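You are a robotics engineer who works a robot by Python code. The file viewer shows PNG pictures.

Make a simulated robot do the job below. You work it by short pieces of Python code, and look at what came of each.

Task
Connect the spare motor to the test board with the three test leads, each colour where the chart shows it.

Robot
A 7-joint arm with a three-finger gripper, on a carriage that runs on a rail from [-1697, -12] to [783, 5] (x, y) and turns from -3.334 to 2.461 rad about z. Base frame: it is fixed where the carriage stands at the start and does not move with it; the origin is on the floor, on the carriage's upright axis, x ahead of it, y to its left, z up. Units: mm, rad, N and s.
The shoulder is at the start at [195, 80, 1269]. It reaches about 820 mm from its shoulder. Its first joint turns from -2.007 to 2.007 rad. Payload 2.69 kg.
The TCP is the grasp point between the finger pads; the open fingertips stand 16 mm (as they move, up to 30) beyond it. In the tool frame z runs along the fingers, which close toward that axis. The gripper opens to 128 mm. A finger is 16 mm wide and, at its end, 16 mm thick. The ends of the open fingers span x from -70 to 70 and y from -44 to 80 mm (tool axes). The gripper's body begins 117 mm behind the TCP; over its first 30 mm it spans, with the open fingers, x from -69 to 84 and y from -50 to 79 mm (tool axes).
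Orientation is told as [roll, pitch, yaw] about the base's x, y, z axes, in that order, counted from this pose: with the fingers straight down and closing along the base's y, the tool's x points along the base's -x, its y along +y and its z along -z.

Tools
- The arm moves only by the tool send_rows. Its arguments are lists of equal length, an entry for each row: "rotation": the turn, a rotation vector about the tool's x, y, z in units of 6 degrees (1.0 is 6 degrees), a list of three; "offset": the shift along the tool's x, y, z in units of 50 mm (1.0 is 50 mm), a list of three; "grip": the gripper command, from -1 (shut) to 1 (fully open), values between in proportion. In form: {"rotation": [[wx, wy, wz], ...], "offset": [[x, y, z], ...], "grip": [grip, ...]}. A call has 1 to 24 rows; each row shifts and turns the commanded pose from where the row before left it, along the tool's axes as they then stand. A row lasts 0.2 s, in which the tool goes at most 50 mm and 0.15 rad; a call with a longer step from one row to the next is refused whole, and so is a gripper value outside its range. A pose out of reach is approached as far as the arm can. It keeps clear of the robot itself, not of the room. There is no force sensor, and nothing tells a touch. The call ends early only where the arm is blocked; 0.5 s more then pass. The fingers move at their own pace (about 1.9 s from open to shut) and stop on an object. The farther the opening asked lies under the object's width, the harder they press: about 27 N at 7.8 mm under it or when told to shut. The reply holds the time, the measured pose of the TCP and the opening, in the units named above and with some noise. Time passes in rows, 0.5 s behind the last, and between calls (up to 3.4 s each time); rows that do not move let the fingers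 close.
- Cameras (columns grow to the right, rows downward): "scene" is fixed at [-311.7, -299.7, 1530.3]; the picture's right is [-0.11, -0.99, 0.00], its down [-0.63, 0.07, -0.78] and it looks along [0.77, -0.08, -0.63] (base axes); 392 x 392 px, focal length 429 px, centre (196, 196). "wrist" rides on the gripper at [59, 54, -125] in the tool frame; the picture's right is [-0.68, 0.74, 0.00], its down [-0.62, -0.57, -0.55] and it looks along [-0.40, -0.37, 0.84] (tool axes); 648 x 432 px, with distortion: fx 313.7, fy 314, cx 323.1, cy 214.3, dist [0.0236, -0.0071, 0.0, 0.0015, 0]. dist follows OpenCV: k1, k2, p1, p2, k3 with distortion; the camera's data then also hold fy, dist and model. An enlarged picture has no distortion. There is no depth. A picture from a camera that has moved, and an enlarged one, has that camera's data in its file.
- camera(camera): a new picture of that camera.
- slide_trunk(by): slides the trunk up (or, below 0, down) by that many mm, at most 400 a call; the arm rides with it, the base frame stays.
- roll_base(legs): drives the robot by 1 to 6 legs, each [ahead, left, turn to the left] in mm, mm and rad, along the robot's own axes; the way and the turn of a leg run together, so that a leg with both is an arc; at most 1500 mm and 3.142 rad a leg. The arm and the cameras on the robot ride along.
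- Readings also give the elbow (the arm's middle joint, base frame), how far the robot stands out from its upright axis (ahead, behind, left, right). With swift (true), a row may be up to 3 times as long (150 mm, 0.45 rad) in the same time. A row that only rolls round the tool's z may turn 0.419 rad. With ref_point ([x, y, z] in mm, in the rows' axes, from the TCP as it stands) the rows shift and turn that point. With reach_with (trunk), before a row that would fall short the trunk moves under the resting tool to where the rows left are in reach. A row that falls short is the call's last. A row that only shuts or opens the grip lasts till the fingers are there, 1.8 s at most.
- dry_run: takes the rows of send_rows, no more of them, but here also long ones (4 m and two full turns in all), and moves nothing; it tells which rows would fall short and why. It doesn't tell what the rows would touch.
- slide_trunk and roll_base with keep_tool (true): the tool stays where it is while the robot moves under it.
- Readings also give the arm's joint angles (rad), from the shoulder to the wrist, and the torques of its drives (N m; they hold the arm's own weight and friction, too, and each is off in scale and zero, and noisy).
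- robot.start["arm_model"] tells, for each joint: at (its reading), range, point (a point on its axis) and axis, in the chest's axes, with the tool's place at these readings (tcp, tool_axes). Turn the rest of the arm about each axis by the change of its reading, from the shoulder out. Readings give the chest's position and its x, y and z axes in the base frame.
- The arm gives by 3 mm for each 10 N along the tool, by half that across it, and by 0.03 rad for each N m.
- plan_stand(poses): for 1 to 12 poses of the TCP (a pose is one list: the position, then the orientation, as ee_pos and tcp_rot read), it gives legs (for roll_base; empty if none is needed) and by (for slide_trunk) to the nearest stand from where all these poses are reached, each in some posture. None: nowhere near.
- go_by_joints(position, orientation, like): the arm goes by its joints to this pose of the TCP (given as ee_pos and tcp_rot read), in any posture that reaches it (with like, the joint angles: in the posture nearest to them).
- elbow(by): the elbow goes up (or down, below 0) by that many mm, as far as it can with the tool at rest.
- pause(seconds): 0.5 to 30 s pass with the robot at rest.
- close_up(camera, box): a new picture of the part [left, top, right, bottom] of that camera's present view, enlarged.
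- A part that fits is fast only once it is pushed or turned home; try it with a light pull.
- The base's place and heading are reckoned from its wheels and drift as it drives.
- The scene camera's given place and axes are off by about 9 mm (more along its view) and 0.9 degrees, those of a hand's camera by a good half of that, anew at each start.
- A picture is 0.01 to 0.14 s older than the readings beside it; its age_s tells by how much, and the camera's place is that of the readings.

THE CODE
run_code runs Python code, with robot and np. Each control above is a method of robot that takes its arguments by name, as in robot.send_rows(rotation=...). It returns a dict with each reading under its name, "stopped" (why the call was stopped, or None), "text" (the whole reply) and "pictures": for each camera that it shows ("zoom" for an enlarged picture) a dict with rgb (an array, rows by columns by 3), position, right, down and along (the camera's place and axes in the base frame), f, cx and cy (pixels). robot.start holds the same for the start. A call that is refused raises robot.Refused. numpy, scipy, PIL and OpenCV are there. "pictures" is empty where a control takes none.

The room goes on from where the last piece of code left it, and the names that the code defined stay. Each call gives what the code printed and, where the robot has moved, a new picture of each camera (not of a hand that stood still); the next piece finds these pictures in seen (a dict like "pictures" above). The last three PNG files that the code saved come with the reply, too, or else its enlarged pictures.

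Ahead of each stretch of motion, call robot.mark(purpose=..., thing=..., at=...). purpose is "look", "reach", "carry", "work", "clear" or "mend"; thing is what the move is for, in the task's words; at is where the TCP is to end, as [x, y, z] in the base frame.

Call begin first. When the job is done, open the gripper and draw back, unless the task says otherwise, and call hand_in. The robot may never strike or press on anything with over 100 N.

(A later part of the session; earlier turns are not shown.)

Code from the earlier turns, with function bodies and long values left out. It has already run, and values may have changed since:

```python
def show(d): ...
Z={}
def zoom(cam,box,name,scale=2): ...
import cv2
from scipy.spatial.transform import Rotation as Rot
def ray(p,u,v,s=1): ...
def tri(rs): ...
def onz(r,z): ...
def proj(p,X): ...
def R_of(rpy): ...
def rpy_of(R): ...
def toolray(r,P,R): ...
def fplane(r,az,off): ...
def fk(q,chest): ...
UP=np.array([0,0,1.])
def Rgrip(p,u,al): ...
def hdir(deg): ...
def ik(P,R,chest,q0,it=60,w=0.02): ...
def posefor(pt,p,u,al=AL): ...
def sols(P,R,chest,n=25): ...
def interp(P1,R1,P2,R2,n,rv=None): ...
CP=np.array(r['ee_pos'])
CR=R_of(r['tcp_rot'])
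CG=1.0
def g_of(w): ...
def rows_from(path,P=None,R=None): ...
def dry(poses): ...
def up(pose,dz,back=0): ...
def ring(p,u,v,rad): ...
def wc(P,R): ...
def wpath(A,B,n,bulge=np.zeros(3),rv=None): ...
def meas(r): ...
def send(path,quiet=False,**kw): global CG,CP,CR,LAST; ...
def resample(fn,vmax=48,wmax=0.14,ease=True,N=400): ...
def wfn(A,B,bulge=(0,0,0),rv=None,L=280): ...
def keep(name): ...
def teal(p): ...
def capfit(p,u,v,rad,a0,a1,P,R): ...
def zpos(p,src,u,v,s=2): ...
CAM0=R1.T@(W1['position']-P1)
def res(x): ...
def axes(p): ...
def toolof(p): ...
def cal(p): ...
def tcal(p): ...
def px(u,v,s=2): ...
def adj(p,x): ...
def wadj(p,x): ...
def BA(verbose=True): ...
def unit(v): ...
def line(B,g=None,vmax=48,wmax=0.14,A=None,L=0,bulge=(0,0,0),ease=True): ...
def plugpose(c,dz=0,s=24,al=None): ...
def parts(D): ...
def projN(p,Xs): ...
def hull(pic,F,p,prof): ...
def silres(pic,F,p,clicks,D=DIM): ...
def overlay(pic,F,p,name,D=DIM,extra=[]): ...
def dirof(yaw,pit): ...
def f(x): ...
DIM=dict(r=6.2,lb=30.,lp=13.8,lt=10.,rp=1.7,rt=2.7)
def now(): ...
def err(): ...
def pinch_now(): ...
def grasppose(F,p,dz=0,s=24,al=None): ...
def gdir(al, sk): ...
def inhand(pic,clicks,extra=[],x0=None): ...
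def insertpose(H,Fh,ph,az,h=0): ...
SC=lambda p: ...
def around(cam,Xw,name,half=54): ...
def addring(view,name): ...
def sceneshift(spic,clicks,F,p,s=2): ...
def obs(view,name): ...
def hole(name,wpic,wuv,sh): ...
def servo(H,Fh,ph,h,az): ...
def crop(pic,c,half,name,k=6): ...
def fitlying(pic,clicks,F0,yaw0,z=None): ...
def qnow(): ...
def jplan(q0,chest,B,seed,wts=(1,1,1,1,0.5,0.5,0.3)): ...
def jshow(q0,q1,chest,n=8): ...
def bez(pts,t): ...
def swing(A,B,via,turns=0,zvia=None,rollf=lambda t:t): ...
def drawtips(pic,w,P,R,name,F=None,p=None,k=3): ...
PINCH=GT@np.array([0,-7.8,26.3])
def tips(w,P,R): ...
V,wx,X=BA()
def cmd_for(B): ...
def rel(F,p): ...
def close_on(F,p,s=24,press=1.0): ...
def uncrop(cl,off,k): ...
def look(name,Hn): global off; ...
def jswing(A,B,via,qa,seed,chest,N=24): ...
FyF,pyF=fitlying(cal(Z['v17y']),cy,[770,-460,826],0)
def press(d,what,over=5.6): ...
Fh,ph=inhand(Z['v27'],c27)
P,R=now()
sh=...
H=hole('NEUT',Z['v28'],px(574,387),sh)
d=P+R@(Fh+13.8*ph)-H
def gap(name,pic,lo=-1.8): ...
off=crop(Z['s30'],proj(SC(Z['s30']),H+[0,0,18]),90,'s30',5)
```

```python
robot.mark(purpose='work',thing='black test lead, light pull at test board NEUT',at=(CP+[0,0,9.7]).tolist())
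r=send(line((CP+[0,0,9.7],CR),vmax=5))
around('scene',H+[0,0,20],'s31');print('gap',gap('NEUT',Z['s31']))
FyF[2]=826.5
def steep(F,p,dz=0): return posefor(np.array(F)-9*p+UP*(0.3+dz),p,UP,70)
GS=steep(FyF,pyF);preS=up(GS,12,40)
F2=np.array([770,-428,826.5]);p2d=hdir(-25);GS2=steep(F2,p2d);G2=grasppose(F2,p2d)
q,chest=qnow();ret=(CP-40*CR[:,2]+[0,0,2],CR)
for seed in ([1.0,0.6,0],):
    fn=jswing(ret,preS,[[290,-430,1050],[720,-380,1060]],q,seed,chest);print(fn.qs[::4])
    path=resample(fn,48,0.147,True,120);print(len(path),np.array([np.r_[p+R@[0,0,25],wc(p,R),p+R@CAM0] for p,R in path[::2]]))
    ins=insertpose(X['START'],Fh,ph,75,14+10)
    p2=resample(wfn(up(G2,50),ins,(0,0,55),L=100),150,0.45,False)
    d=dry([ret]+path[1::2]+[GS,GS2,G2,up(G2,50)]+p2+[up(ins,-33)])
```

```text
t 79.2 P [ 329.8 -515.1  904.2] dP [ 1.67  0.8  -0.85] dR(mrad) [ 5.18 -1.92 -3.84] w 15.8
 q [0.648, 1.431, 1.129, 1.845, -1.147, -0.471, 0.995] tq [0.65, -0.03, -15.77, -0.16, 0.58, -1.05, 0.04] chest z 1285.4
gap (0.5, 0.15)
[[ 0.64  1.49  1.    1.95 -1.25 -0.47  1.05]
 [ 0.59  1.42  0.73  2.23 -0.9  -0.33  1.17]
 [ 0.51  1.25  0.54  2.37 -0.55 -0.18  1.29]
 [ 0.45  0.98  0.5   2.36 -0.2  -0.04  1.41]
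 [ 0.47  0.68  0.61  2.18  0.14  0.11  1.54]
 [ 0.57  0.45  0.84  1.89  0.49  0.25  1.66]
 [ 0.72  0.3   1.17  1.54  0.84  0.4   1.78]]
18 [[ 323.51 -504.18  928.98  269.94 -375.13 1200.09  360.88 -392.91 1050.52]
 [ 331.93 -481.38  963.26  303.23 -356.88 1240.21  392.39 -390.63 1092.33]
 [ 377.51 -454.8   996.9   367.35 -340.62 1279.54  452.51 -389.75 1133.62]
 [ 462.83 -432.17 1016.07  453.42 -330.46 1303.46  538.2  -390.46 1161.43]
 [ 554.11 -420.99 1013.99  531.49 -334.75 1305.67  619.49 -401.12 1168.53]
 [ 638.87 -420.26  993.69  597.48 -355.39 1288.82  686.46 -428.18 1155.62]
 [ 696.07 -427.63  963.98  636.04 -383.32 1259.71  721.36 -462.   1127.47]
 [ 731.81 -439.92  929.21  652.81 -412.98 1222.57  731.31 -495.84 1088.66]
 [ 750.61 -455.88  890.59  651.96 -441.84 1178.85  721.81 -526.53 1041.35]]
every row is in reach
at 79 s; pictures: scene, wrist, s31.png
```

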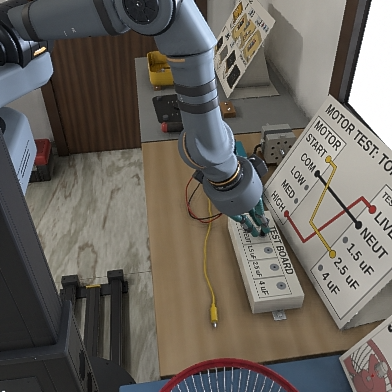

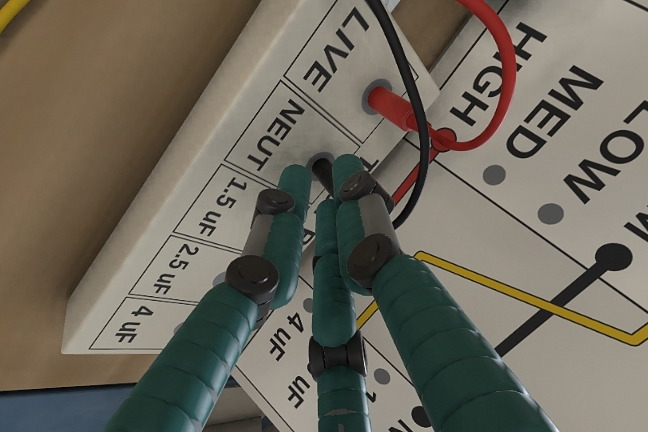

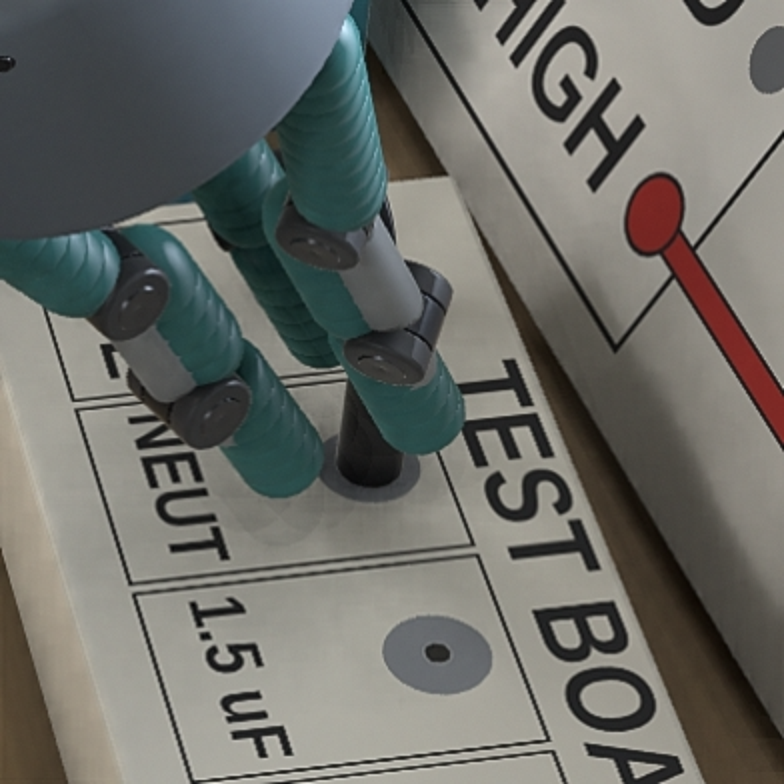

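```python
robot.mark(purpose='clear',thing='black test lead, test board NEUT',at=ret[0].tolist())
r=send([(CP,CR,g_of(24)),(CP-12*CR[:,2],CR,g_of(24)),(ret[0],ret[1],g_of(24))],quiet=True)
robot.mark(purpose='reach',thing='yellow test lead, motor-end plug',at=GS[0].tolist())
r=send([(p,R,g_of(26)) for p,R in path])
print('err',err(),'pinch',pinch_now())
around('wrist',FyF-15*pyF,'v32',72);around('scene',FyF+[-20,0,25],'s32');zoom('scene',[170,130,300,260],'s_all');
```

```text
t 85.4 P [ 743.7 -462.4  906.3] dP [-0.78 -2.93  2.53] dR(mrad) [-2.79 -2.    1.97] w 25.7
 q [1.196, -0.356, 1.183, 1.52, 0.86, 0.328, 1.962] tq [-0.41, -0.1, -14.42, -0.27, 0.21, 0.27, 0.04] chest z 1289.2
err (array([-2.07, -2.35,  2.6 ]), array([-0.,  0., -0.])) pinch [ 744.04 -462.08  878.99]
at 85 s; pictures: scene, wrist, v32.png, s32.png, s_all.png
```

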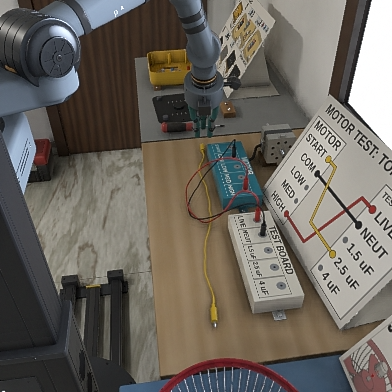

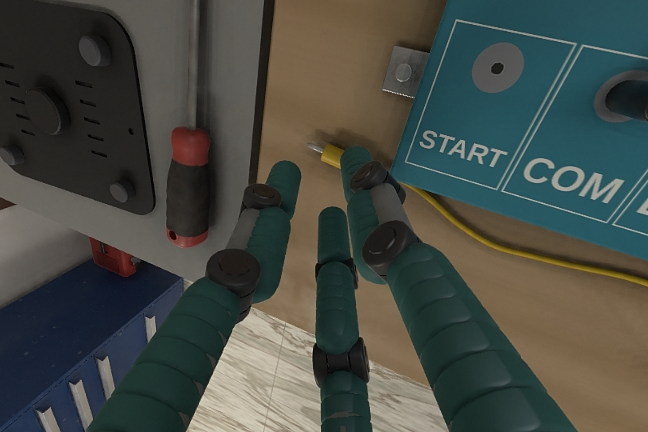

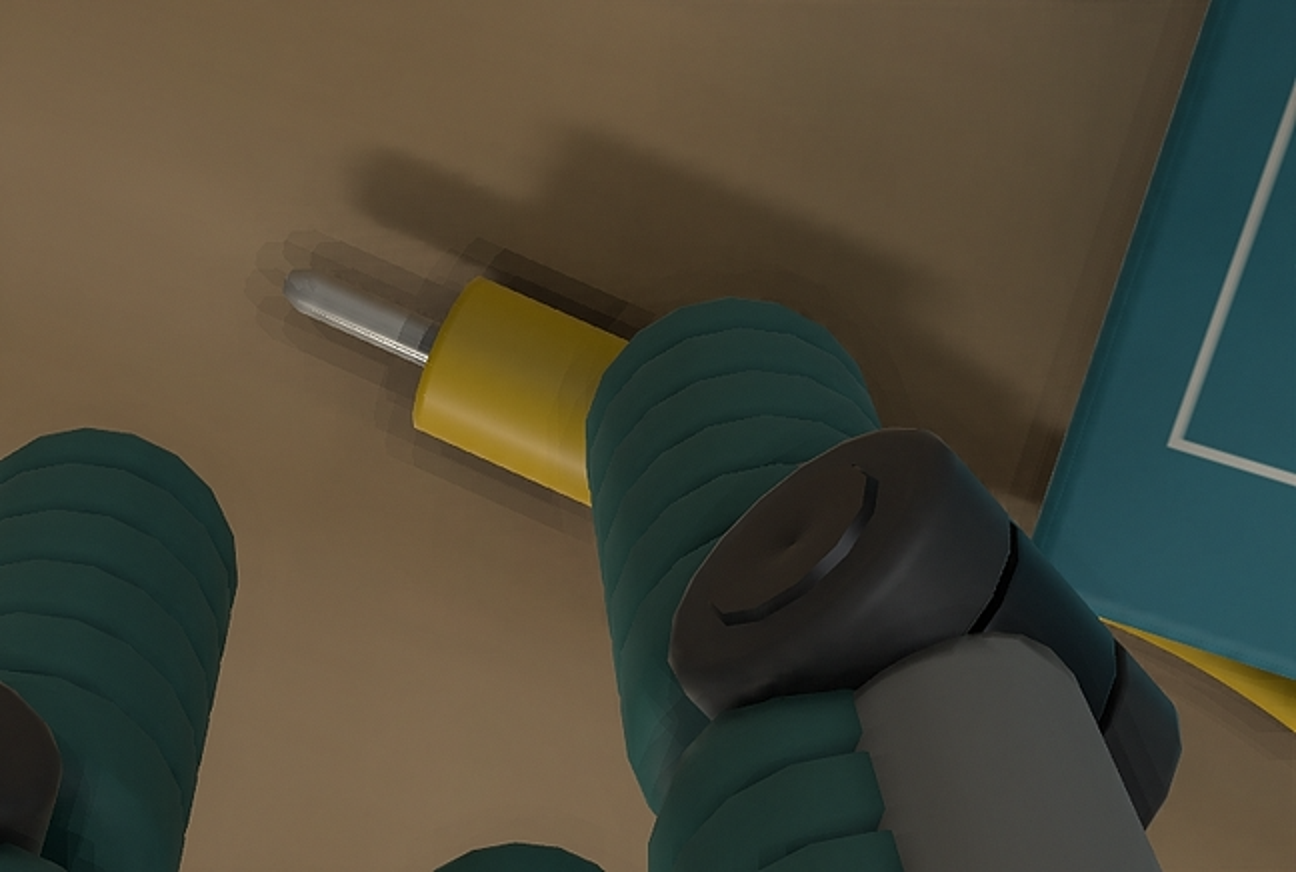

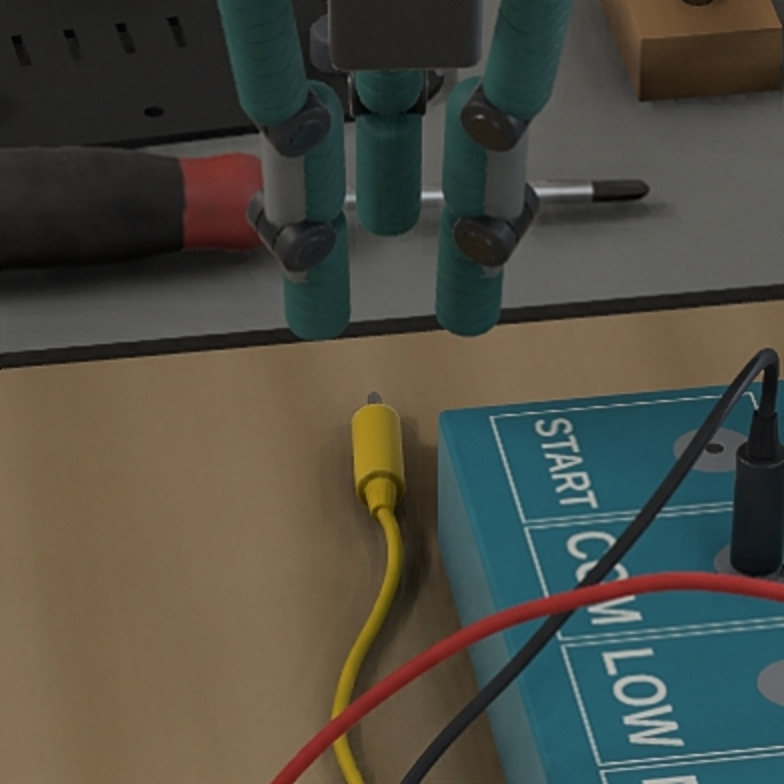

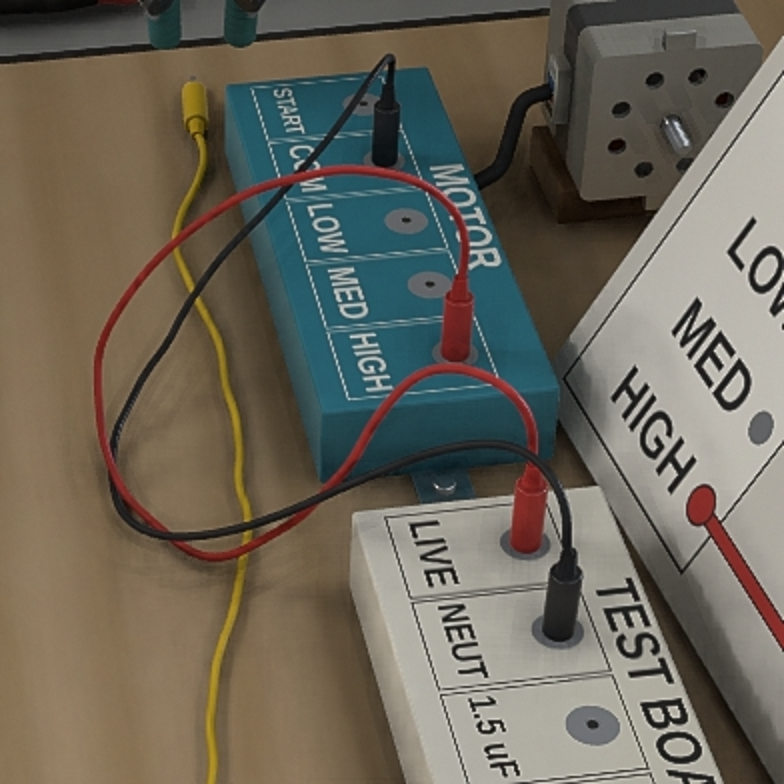

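```python
c32=dict(body=[(480,276),(467,285),(441,328),(422,375),(413,410),(414,428),(500,467),(588,505),(560,311),(625,341)],pin=[(284,291),(290,274),(305,269),(297,310),(360,339),(420,364),(375,294),(435,320)])
F32,p32=fitlying(cal(Z['v32']),c32,FyF,-0.1);F32,p32=fitlying(cal(Z['v32']),c32,FyF,-0.1,826.5);print(FyF,pyF)
p32=unit(p32+pyF)
print('box end',onz(ray(cal(Z['v32']),1211,0,2),861),onz(ray(cal(Z['v32']),1034,538,2),861),'side',onz(ray(cal(Z['v32']),1104,619,2),861))
GS=steep(F32,p32);print(GS[0]+GS[1]@PINCH)
B=cmd_for(up(GS,3.5))
r=send(line(B,g=g_of(26),vmax=22,bulge=(2,0,0)))
print('err',err(),'pinch',pinch_now())
zoom('wrist',[260,120,422,228],'v33');overlay(cal(Z['v33']),F32,p32,'v33',DIM);around('scene',FyF+[-20,0,25],'s33');
```

```text
F [ 771.   -461.06  824.14] yaw -6.327976572606246 res 0.27903414264117066
F [ 770.28 -461.87  826.5 ] yaw -6.272174101292485 res 0.2622046754108441
[ 768.67 -462.19  826.5 ] [ 0.99 -0.11  0.  ]
box end [ 723.34 -505.97  861.  ] [ 723.14 -474.08  861.  ] side [ 717.68 -470.6   861.  ]
[ 761.33 -460.88  826.8 ]
t 87.3 P [ 761.3 -457.5  856.4] dP [-0.46  0.76  1.32] dR(mrad) [-2.79 -2.    0.75] w 25.7
 q [1.143, -0.323, 1.351, 1.361, 0.885, 0.314, 1.958] tq [0.27, -0.48, -15.3, 0.14, 0.36, 0.1, 0.01] chest z 1289.2
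err (array([-1.56, -0.26,  2.91]), array([-0.,  0., -0.])) pinch [ 761.83 -458.82  830.61]
at 87 s; pictures: scene, wrist, v33.png, s33.png
```

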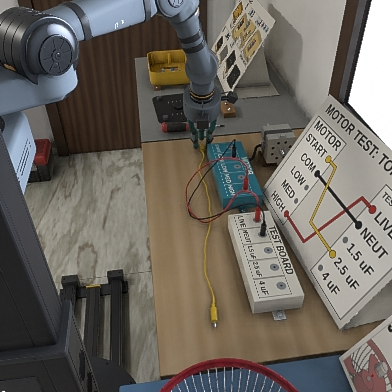

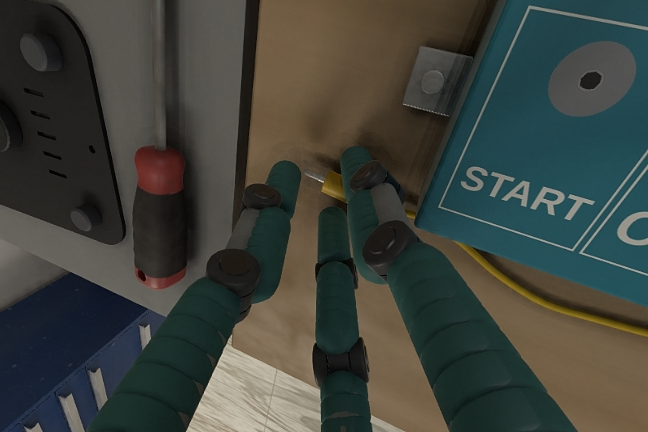

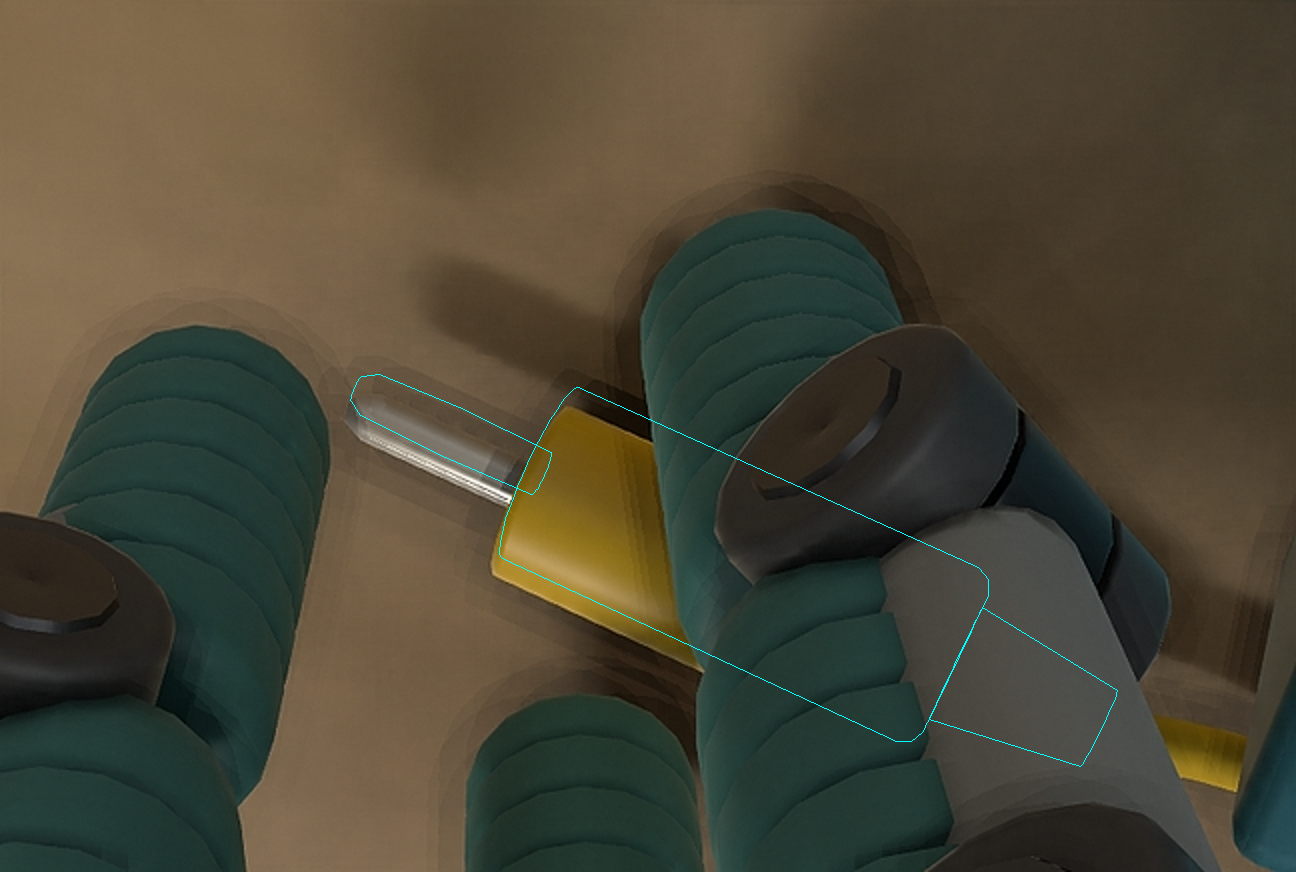

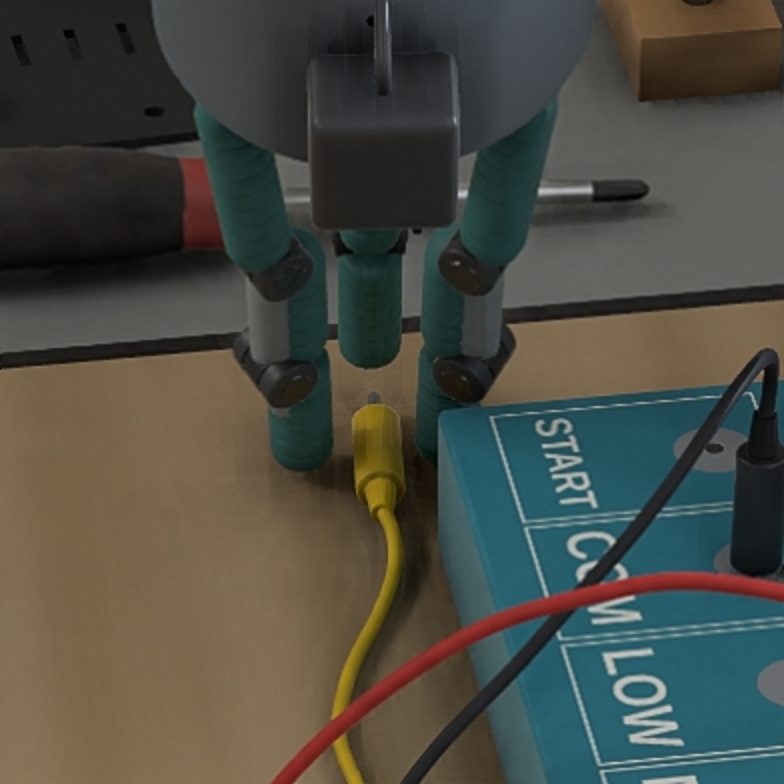

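```python
c33=dict(body=[(567,406),(549,425),(520,476),(499,530),(492,563),(494,575),(600,624),(697,670),(650,441)],pin=[(344,418),(352,399),(375,393),(358,442),(430,475),(505,503),(450,425),(520,458)])
Fa,pa=fitlying(cal(Z['v33']),c33,F32,-0.11);Fb,pb=fitlying(cal(Z['v33']),c33,F32,-0.11,826.0)
d=Fb-9*pb+UP*0.6-pinch_now();print(d)
Pc=CP.copy()
r=send([(Pc+d*[1,1,0.6],CR,CG),(Pc+d,CR,g_of(20)),(Pc+d,CR,-1)])
print(pinch_now()-(Fb-9*pb))
assert 14.5<r['gripper_width']<18
e=pinch_now()-(CP+CR@PINCH)
Rz=Rot.from_rotvec([0,0,np.radians(-25)-np.arctan2(pb[1],pb[0])]).as_matrix();R2=Rz@CR
pt=F2-9*p2d;pt[2]=(CP+CR@PINCH)[2]+e[2];B=(pt-e-R2@PINCH,R2)
robot.mark(purpose='carry',thing='yellow test lead, plug clear of the motor box',at=B[0].tolist())
mid=(CP+[1,7,3],CR)
r=send([(mid[0],mid[1],-1)]+line(B,A=mid,vmax=14,wmax=0.09,L=-26.3,bulge=(0,0,3)))
print(pinch_now())
zoom('wrist',[260,120,422,228],'v34');around('scene',F2+[-20,0,25],'s34');
```

```text
F [ 770.55 -460.47  826.57] yaw -5.809078776459625 res 0.27293695474182395
F [ 770.71 -460.22  826.  ] yaw -5.856126566253901 res 0.28673052167053126
[-0.07 -0.48 -4.01]
t 88.8 P [ 761.3 -458.   852.8] dP [-0.39  0.74  1.73] dR(mrad) [-3.54 -1.42  0.45] w 16.2
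 q [1.14, -0.318, 1.363, 1.349, 0.885, 0.316, 1.958] tq [-0.11, -0.32, -15.06, -0.14, 0.26, 0.22, 0.01] chest z 1289.2
[ 0.39 -0.85  0.84]
t 90.5 P [ 762.9 -421.   851.9] dP [1.37 1.26 0.83] dR(mrad) [-4.13 -1.52 -0.13] w 16.0
 q [1.398, -0.801, 1.333, 1.454, 1.471, 0.058, 2.019] tq [-0.01, -0.73, -13.9, 0.46, 0.16, 0.2, 0.06] chest z 1289.3
[ 762.8  -423.02  827.05]
at 90 s; pictures: scene, wrist, v34.png, s34.png
```

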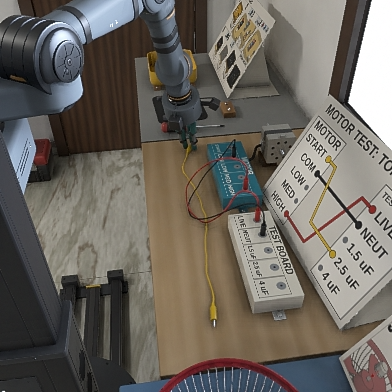

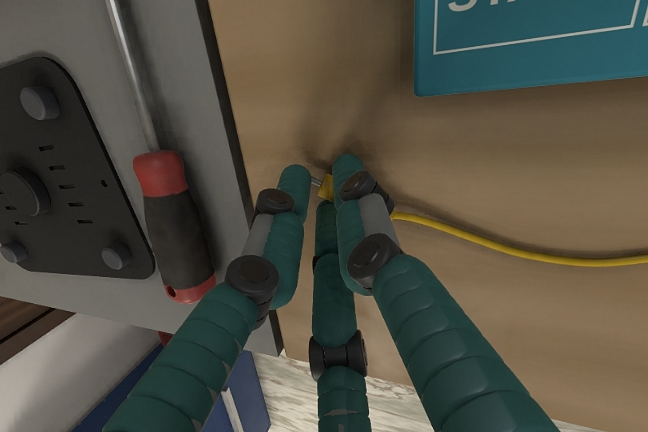

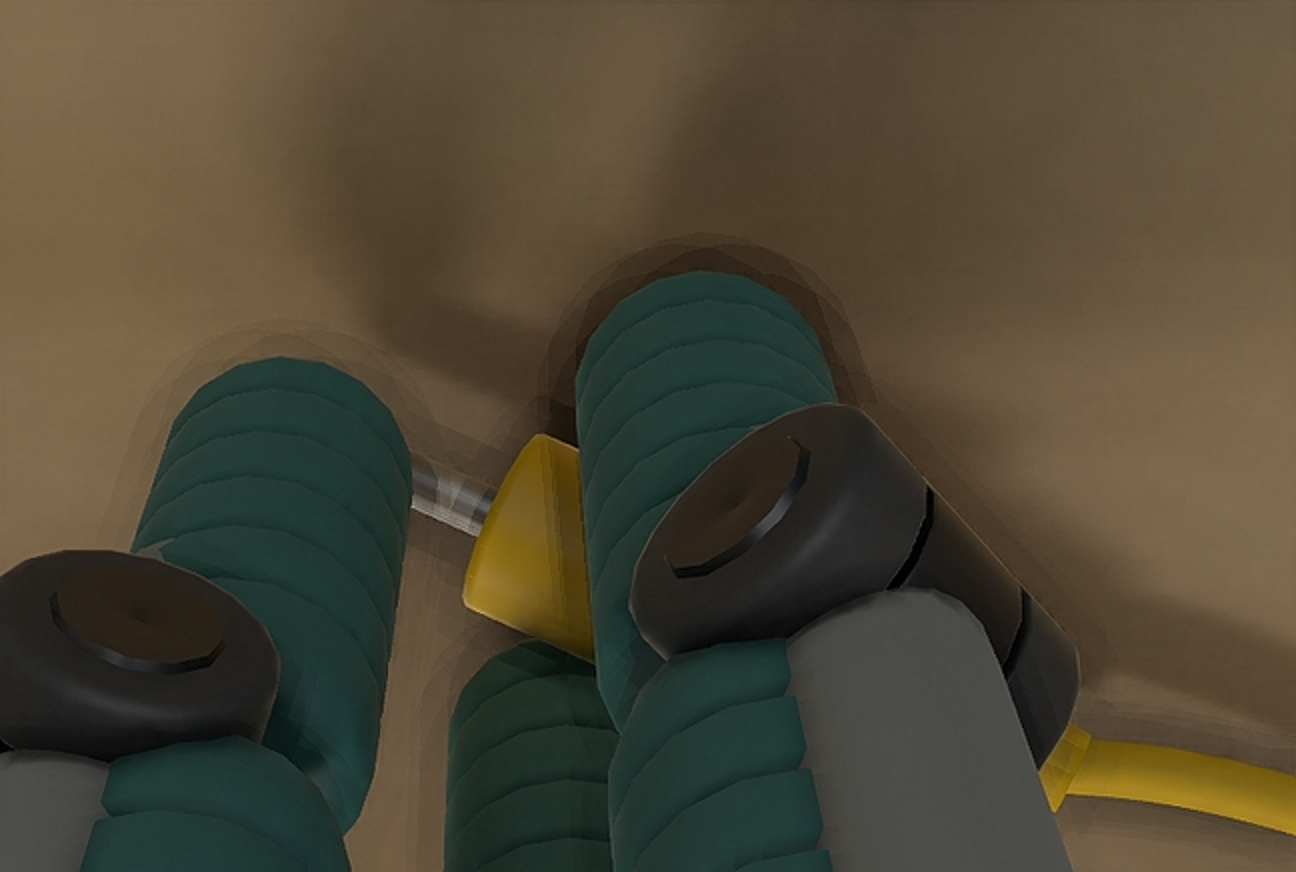

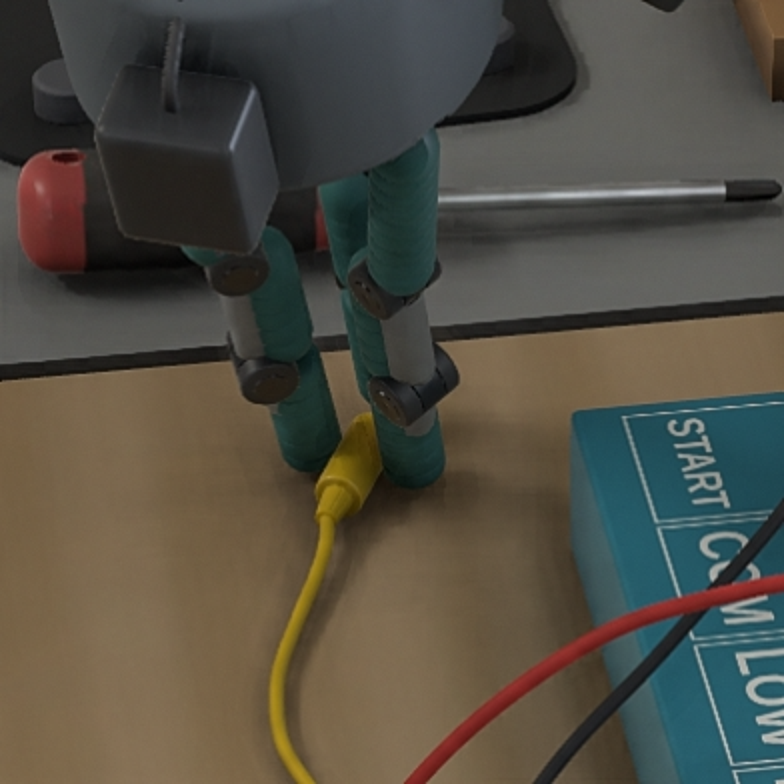

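```python
Fy=pinch_now()+9*p2d;Fy[2]=826.3
G2=grasppose(Fy,p2d);B=cmd_for(up(G2,5))
A=(CP+[0,0,2.5],CR)
path=[(CP+[0,0,0.5],CR,g_of(26)),(A[0],A[1],g_of(26))]+line(B,A=A,g=g_of(26),L=-26.3,bulge=(0,0,2),wmax=0.13)
print(np.array([p+R@PINCH for p,R,g in path]))
ins=insertpose(X['START'],Fh,ph,70,14+10)
p2=resample(wfn(up(G2,50),ins,(0,0,55),L=100),150,0.35,False)
d=dry([(p,R) for p,R,g in path]+[G2,up(G2,50)]+p2+[up(ins,-33)]);assert 'every row' in d['text']
robot.mark(purpose='reach',thing='yellow test lead, motor-end plug',at=G2[0].tolist())
r=send(path)
print('err',err(),'pinch',pinch_now());rel(Fy,p2d)
zoom('wrist',[270,135,378,207],'v35');overlay(cal(Z['v35']),Fy,p2d,'v35',DIM)
```

```text
[[ 763.04 -422.98  824.19]
 [ 763.04 -422.98  826.19]
 [ 761.79 -422.4   827.01]
 [ 759.36 -421.26  828.34]
 [ 757.02 -420.17  829.29]
 [ 754.77 -419.12  829.87]
 [ 752.59 -418.11  830.08]
 [ 750.48 -417.12  829.94]
 [ 749.44 -416.64  829.74]]
every row is in reach
t 95.3 P [ 732.1 -407.5  851.2] dP [0.38 0.87 2.22] dR(mrad) [2.17 1.66 0.55] w 25.7
 q [0.644, 0.627, 1.723, 1.817, 1.92, 1.63, -0.264] tq [0.45, -0.29, -11.18, 2.35, -0.74, 1.19, 0.03] chest z 1289.2
err (array([-0.68,  0.54,  3.39]), array([0., 0., 0.])) pinch [ 748.75 -416.02  833.09]
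plug rear point - pinch: along 0.70 side -0.41 up -6.79
at 95 s; pictures: scene, wrist, v35.png
```

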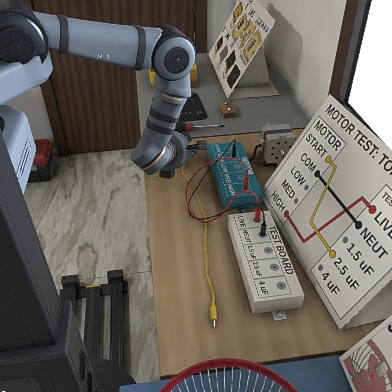

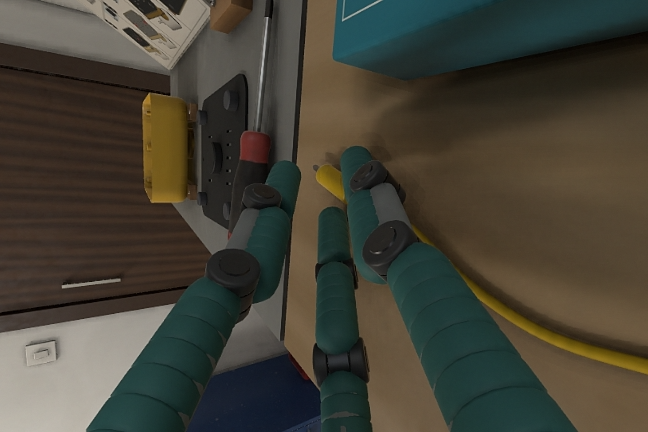

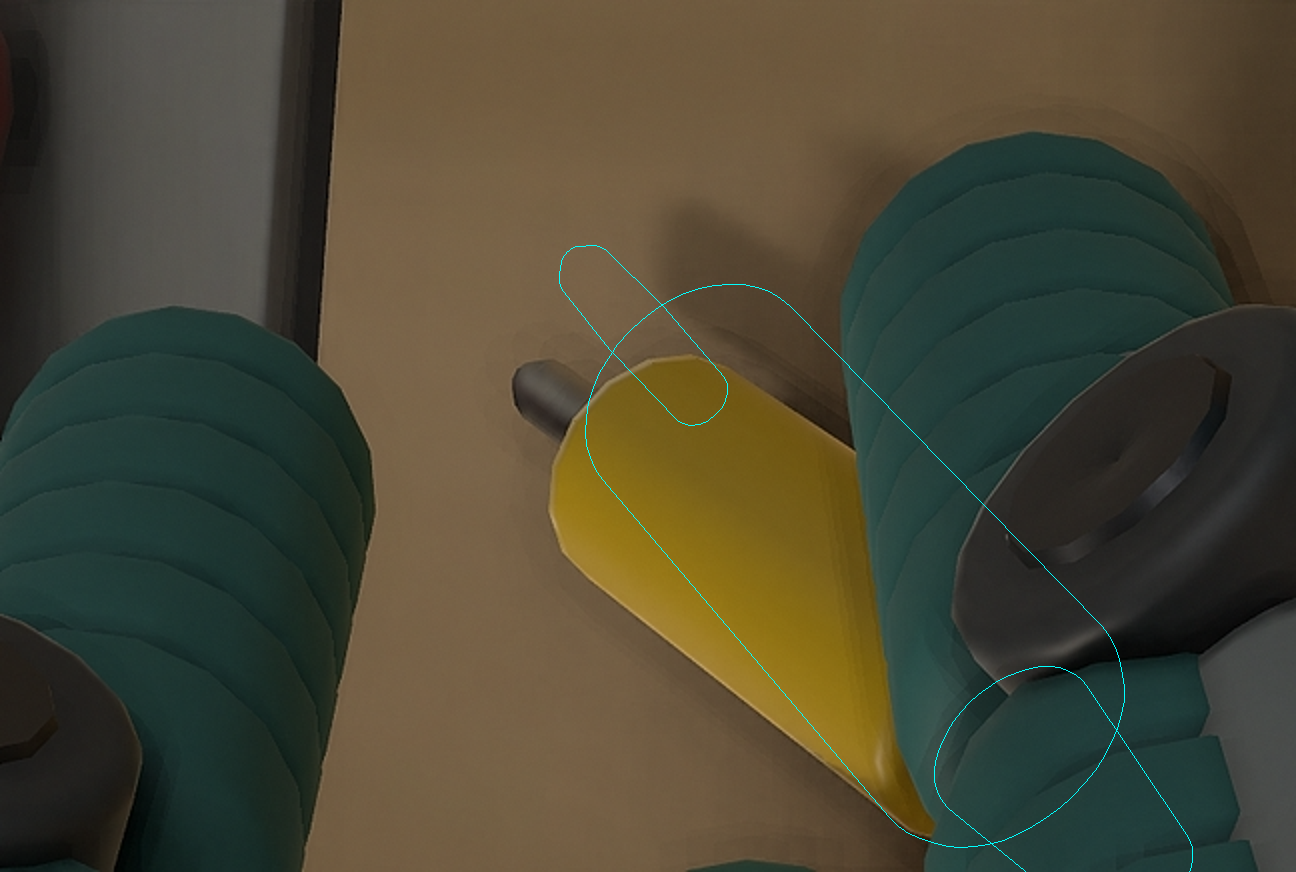

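```python
c35=dict(body=[(696,355),(730,370),(651,358),(608,379),(574,417),(554,464),(549,511),(561,551),(587,577),(740,698),(895,818),(925,836),(850,448)],pin=[(512,389),(514,374),(526,363),(553,359),(521,414),(558,438),(586,382)])
Fa,pa=fitlying(cal(Z['v35']),c35,Fy,-0.2);rel(Fa,pa)
Fb,pb=fitlying(cal(Z['v35']),c35,Fy,-0.2,826.3);rel(Fb,pb)
overlay(cal(Z['v35']),Fa,pa,'ov',DIM)
G3=grasppose((Fa+Fb)/2,pb)
for n,(P,R) in dict(now=(CP,CR),new=G3).items():
    print(n,'cam',P+R@CAM0,'joint',P+R@[0,28,-13],'knuckle',P+R@[0,29,-53],'palm',P-117*R[:,2])
zoom('scene',[170,120,260,210],'s35');
```

```text
F [ 772.81 -422.91  827.07] yaw -15.046723566236038 res 0.14923399124635614
plug rear point - pinch: along 1.03 side -0.41 up -6.02
F [ 774.09 -422.84  826.3 ] yaw -15.185083270799923 res 0.18070267045679342
plug rear point - pinch: along 2.25 side 0.06 up -6.79
now cam [ 610.9  -436.63  928.67] joint [ 705.11 -422.72  842.72] knuckle [ 672.52 -408.48  861.06] palm [ 638.09 -364.71  903.91]
new cam [ 617.18 -459.9   927.42] joint [ 707.64 -430.14  841.46] knuckle [ 673.1  -421.66  859.8 ] palm [ 631.71 -384.4   902.65]
at 95 s; pictures: ov.png, s35.png
```

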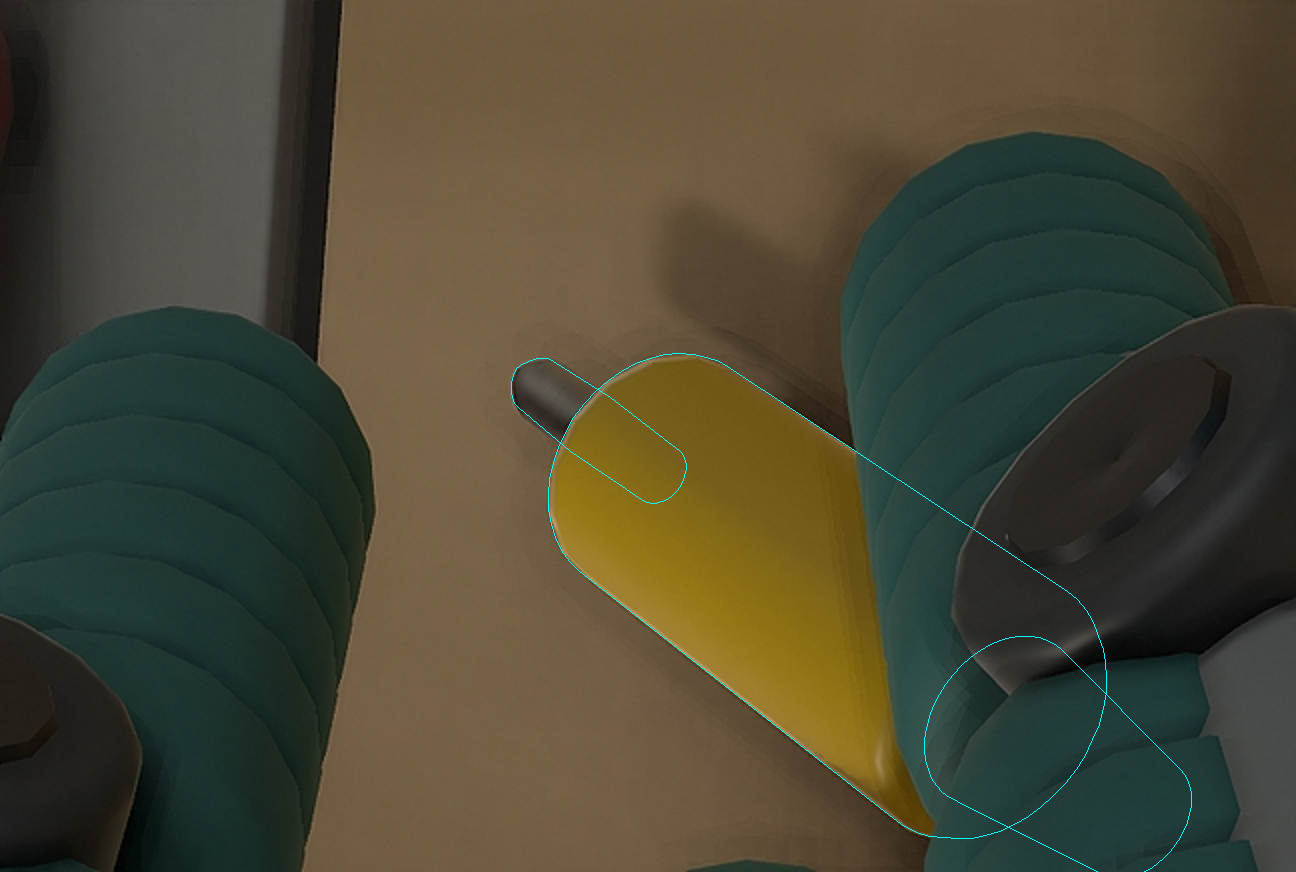

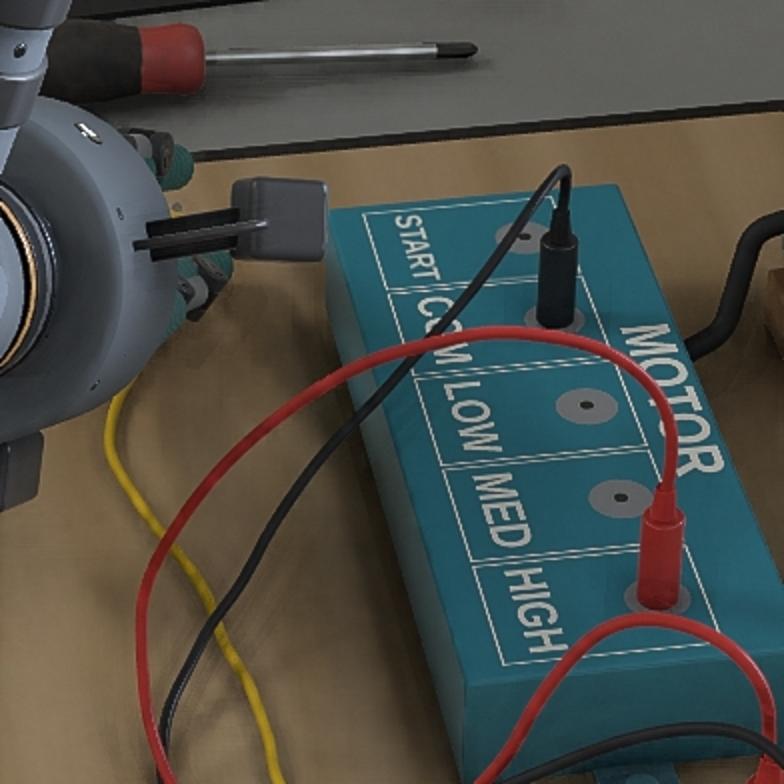

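```python
Fy=(Fa+Fb)/2;py=hdir(-15.2);G3=grasppose(Fy,py,s=23.8);B=cmd_for(up(G3,4.5))
d=dry([B,up(B,-5),up(B,50)]);assert 'every row' in d['text']
r=send(line(B,L=-26.3,wmax=0.09))
w=close_on(Fy,py,s=23.8)
ins=insertpose(X['START'],Fh,ph,70,14+10)
if 15<w<18:
    robot.mark(purpose='carry',thing='yellow test lead, plug to motor START',at=(ins[0]-[0,0,24]).tolist())
    r=send(line((CP+[-6,0,52],CR),vmax=22))
zoom('wrist',[270,135,378,207],'v36');overlay(tcal(Z['v36']),Fh,ph,'v36',DIM)
```

```text
every row is in reach
t 96.1 P [ 733.2 -413.   851.1] dP [ 0.9  -0.88  2.23] dR(mrad) [ 0.55  0.01 -2.96] w 25.7
 q [0.75, 0.567, 1.707, 1.716, 1.772, 1.466, -0.157] tq [-0.18, -0.84, -11.82, 2.3, -0.68, 1.17, 0.01] chest z 1288.4
t 97.3 P [ 732.4 -410.3  846.8] dP [-0.13  0.21  2.43] dR(mrad) [ -0.55 -12.4    6.07] w 16.4
 q [0.754, 0.565, 1.731, 1.693, 1.756, 1.477, -0.161] tq [0.89, 0.05, -10.6, 2.28, 0.49, 0.77, -0.02] chest z 1289.7
pinch-axis [-0.72  3.22  2.11]
t 98.6 P [ 727.7 -410.9  897.4] dP [ 1.17 -0.39  1.03] dR(mrad) [-0.5  -2.56 -1.67] w 16.4
 q [0.735, 0.616, 1.55, 1.913, 1.744, 1.487, -0.206] tq [0.3, -0.31, -11.51, 2.34, -0.75, 1.31, -0.01] chest z 1289.6
at 99 s; pictures: scene, wrist, v36.png
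```

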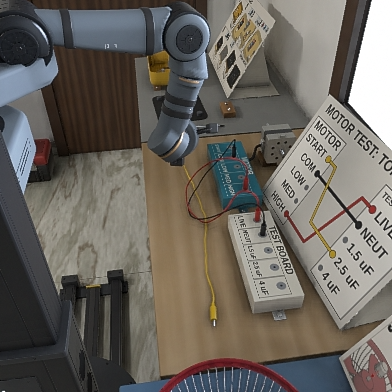

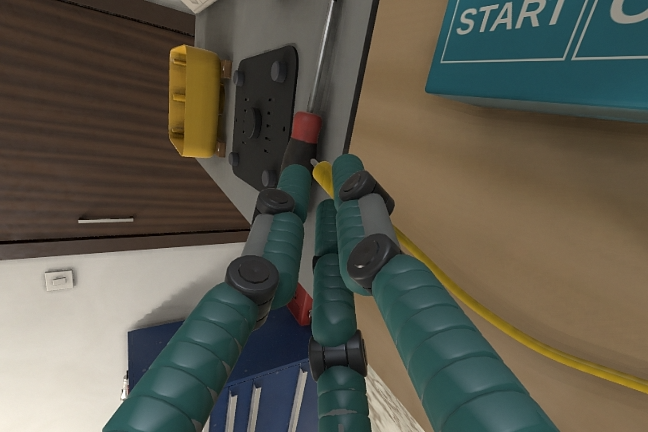

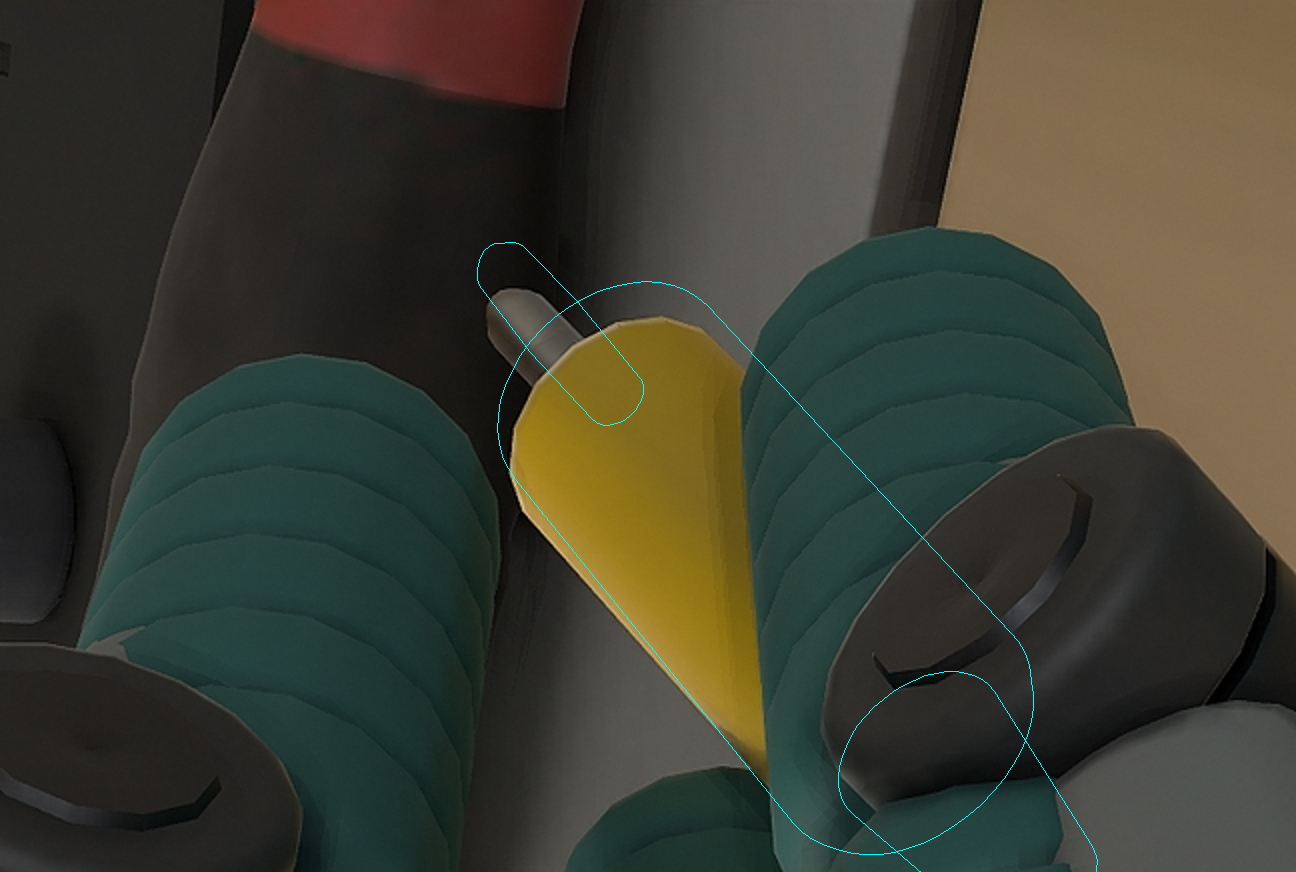

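```python
c36=dict(body=[(660,317),(697,327),(618,323),(577,343),(540,378),(515,422),(509,470),(522,510),(640,645),(762,777),(740,371)],pin=[(486,320),(491,299),(504,289),(533,290),(490,340),(526,378),(578,332)])
Fh,ph=inhand(Z['v36'],c36)
ins=insertpose(X['START']+[0,-1,0],Fh,ph,68,14+10)
path=line(ins,L=100,bulge=(0,0,50))
print(len(path),np.array([np.r_[p+R@(Fh+14*ph),p+R@CAM0] for p,R,g in path])[::2])
d=dry([(p,R) for p,R,g in path]+[up(ins,-33)])
if 'every row' in d['text']:
    r=send(path);print('err',err());look('37',X['START']+[0,0,4])
```

```text
a,u,s [ 0.14 -2.3  23.66] lean,skew [27.67  2.45] sd [0.18 0.26 0.4 ] [0.23 0.18] max res 3.101033439592181
15 [[ 782.42 -423.42  877.56  619.61 -461.95  988.87]
 [ 778.92 -424.65  885.23  650.39 -471.57 1032.4 ]
 [ 769.09 -431.    887.83  682.33 -477.4  1063.05]
 [ 754.59 -442.87  887.11  713.85 -479.9  1080.37]
 [ 737.42 -460.25  884.42  743.37 -479.76 1084.33]
 [ 719.8  -482.7   880.63  769.49 -477.92 1075.28]
 [ 703.99 -509.36  876.07  791.07 -475.4  1053.96]
 [ 694.58 -531.44  872.02  803.79 -473.74 1030.54]]
every row is in reach
t 103.8 P [ 704.5 -512.7  931.9] dP [ 0.94 -0.72  2.56] dR(mrad) [ 0.4  -8.15  0.3 ] w 16.1
 q [0.161, 0.761, 1.276, 1.169, -0.976, 0.677, 2.131] tq [-0.72, -0.01, -15.91, -0.72, -0.56, 0.0, 0.03] chest z 1286.0
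err (array([-0.99, -1.52,  4.39]), array([ 0.  , -0.01, -0.  ]))
at 104 s; pictures: scene, wrist, v37.png, s37.png
```

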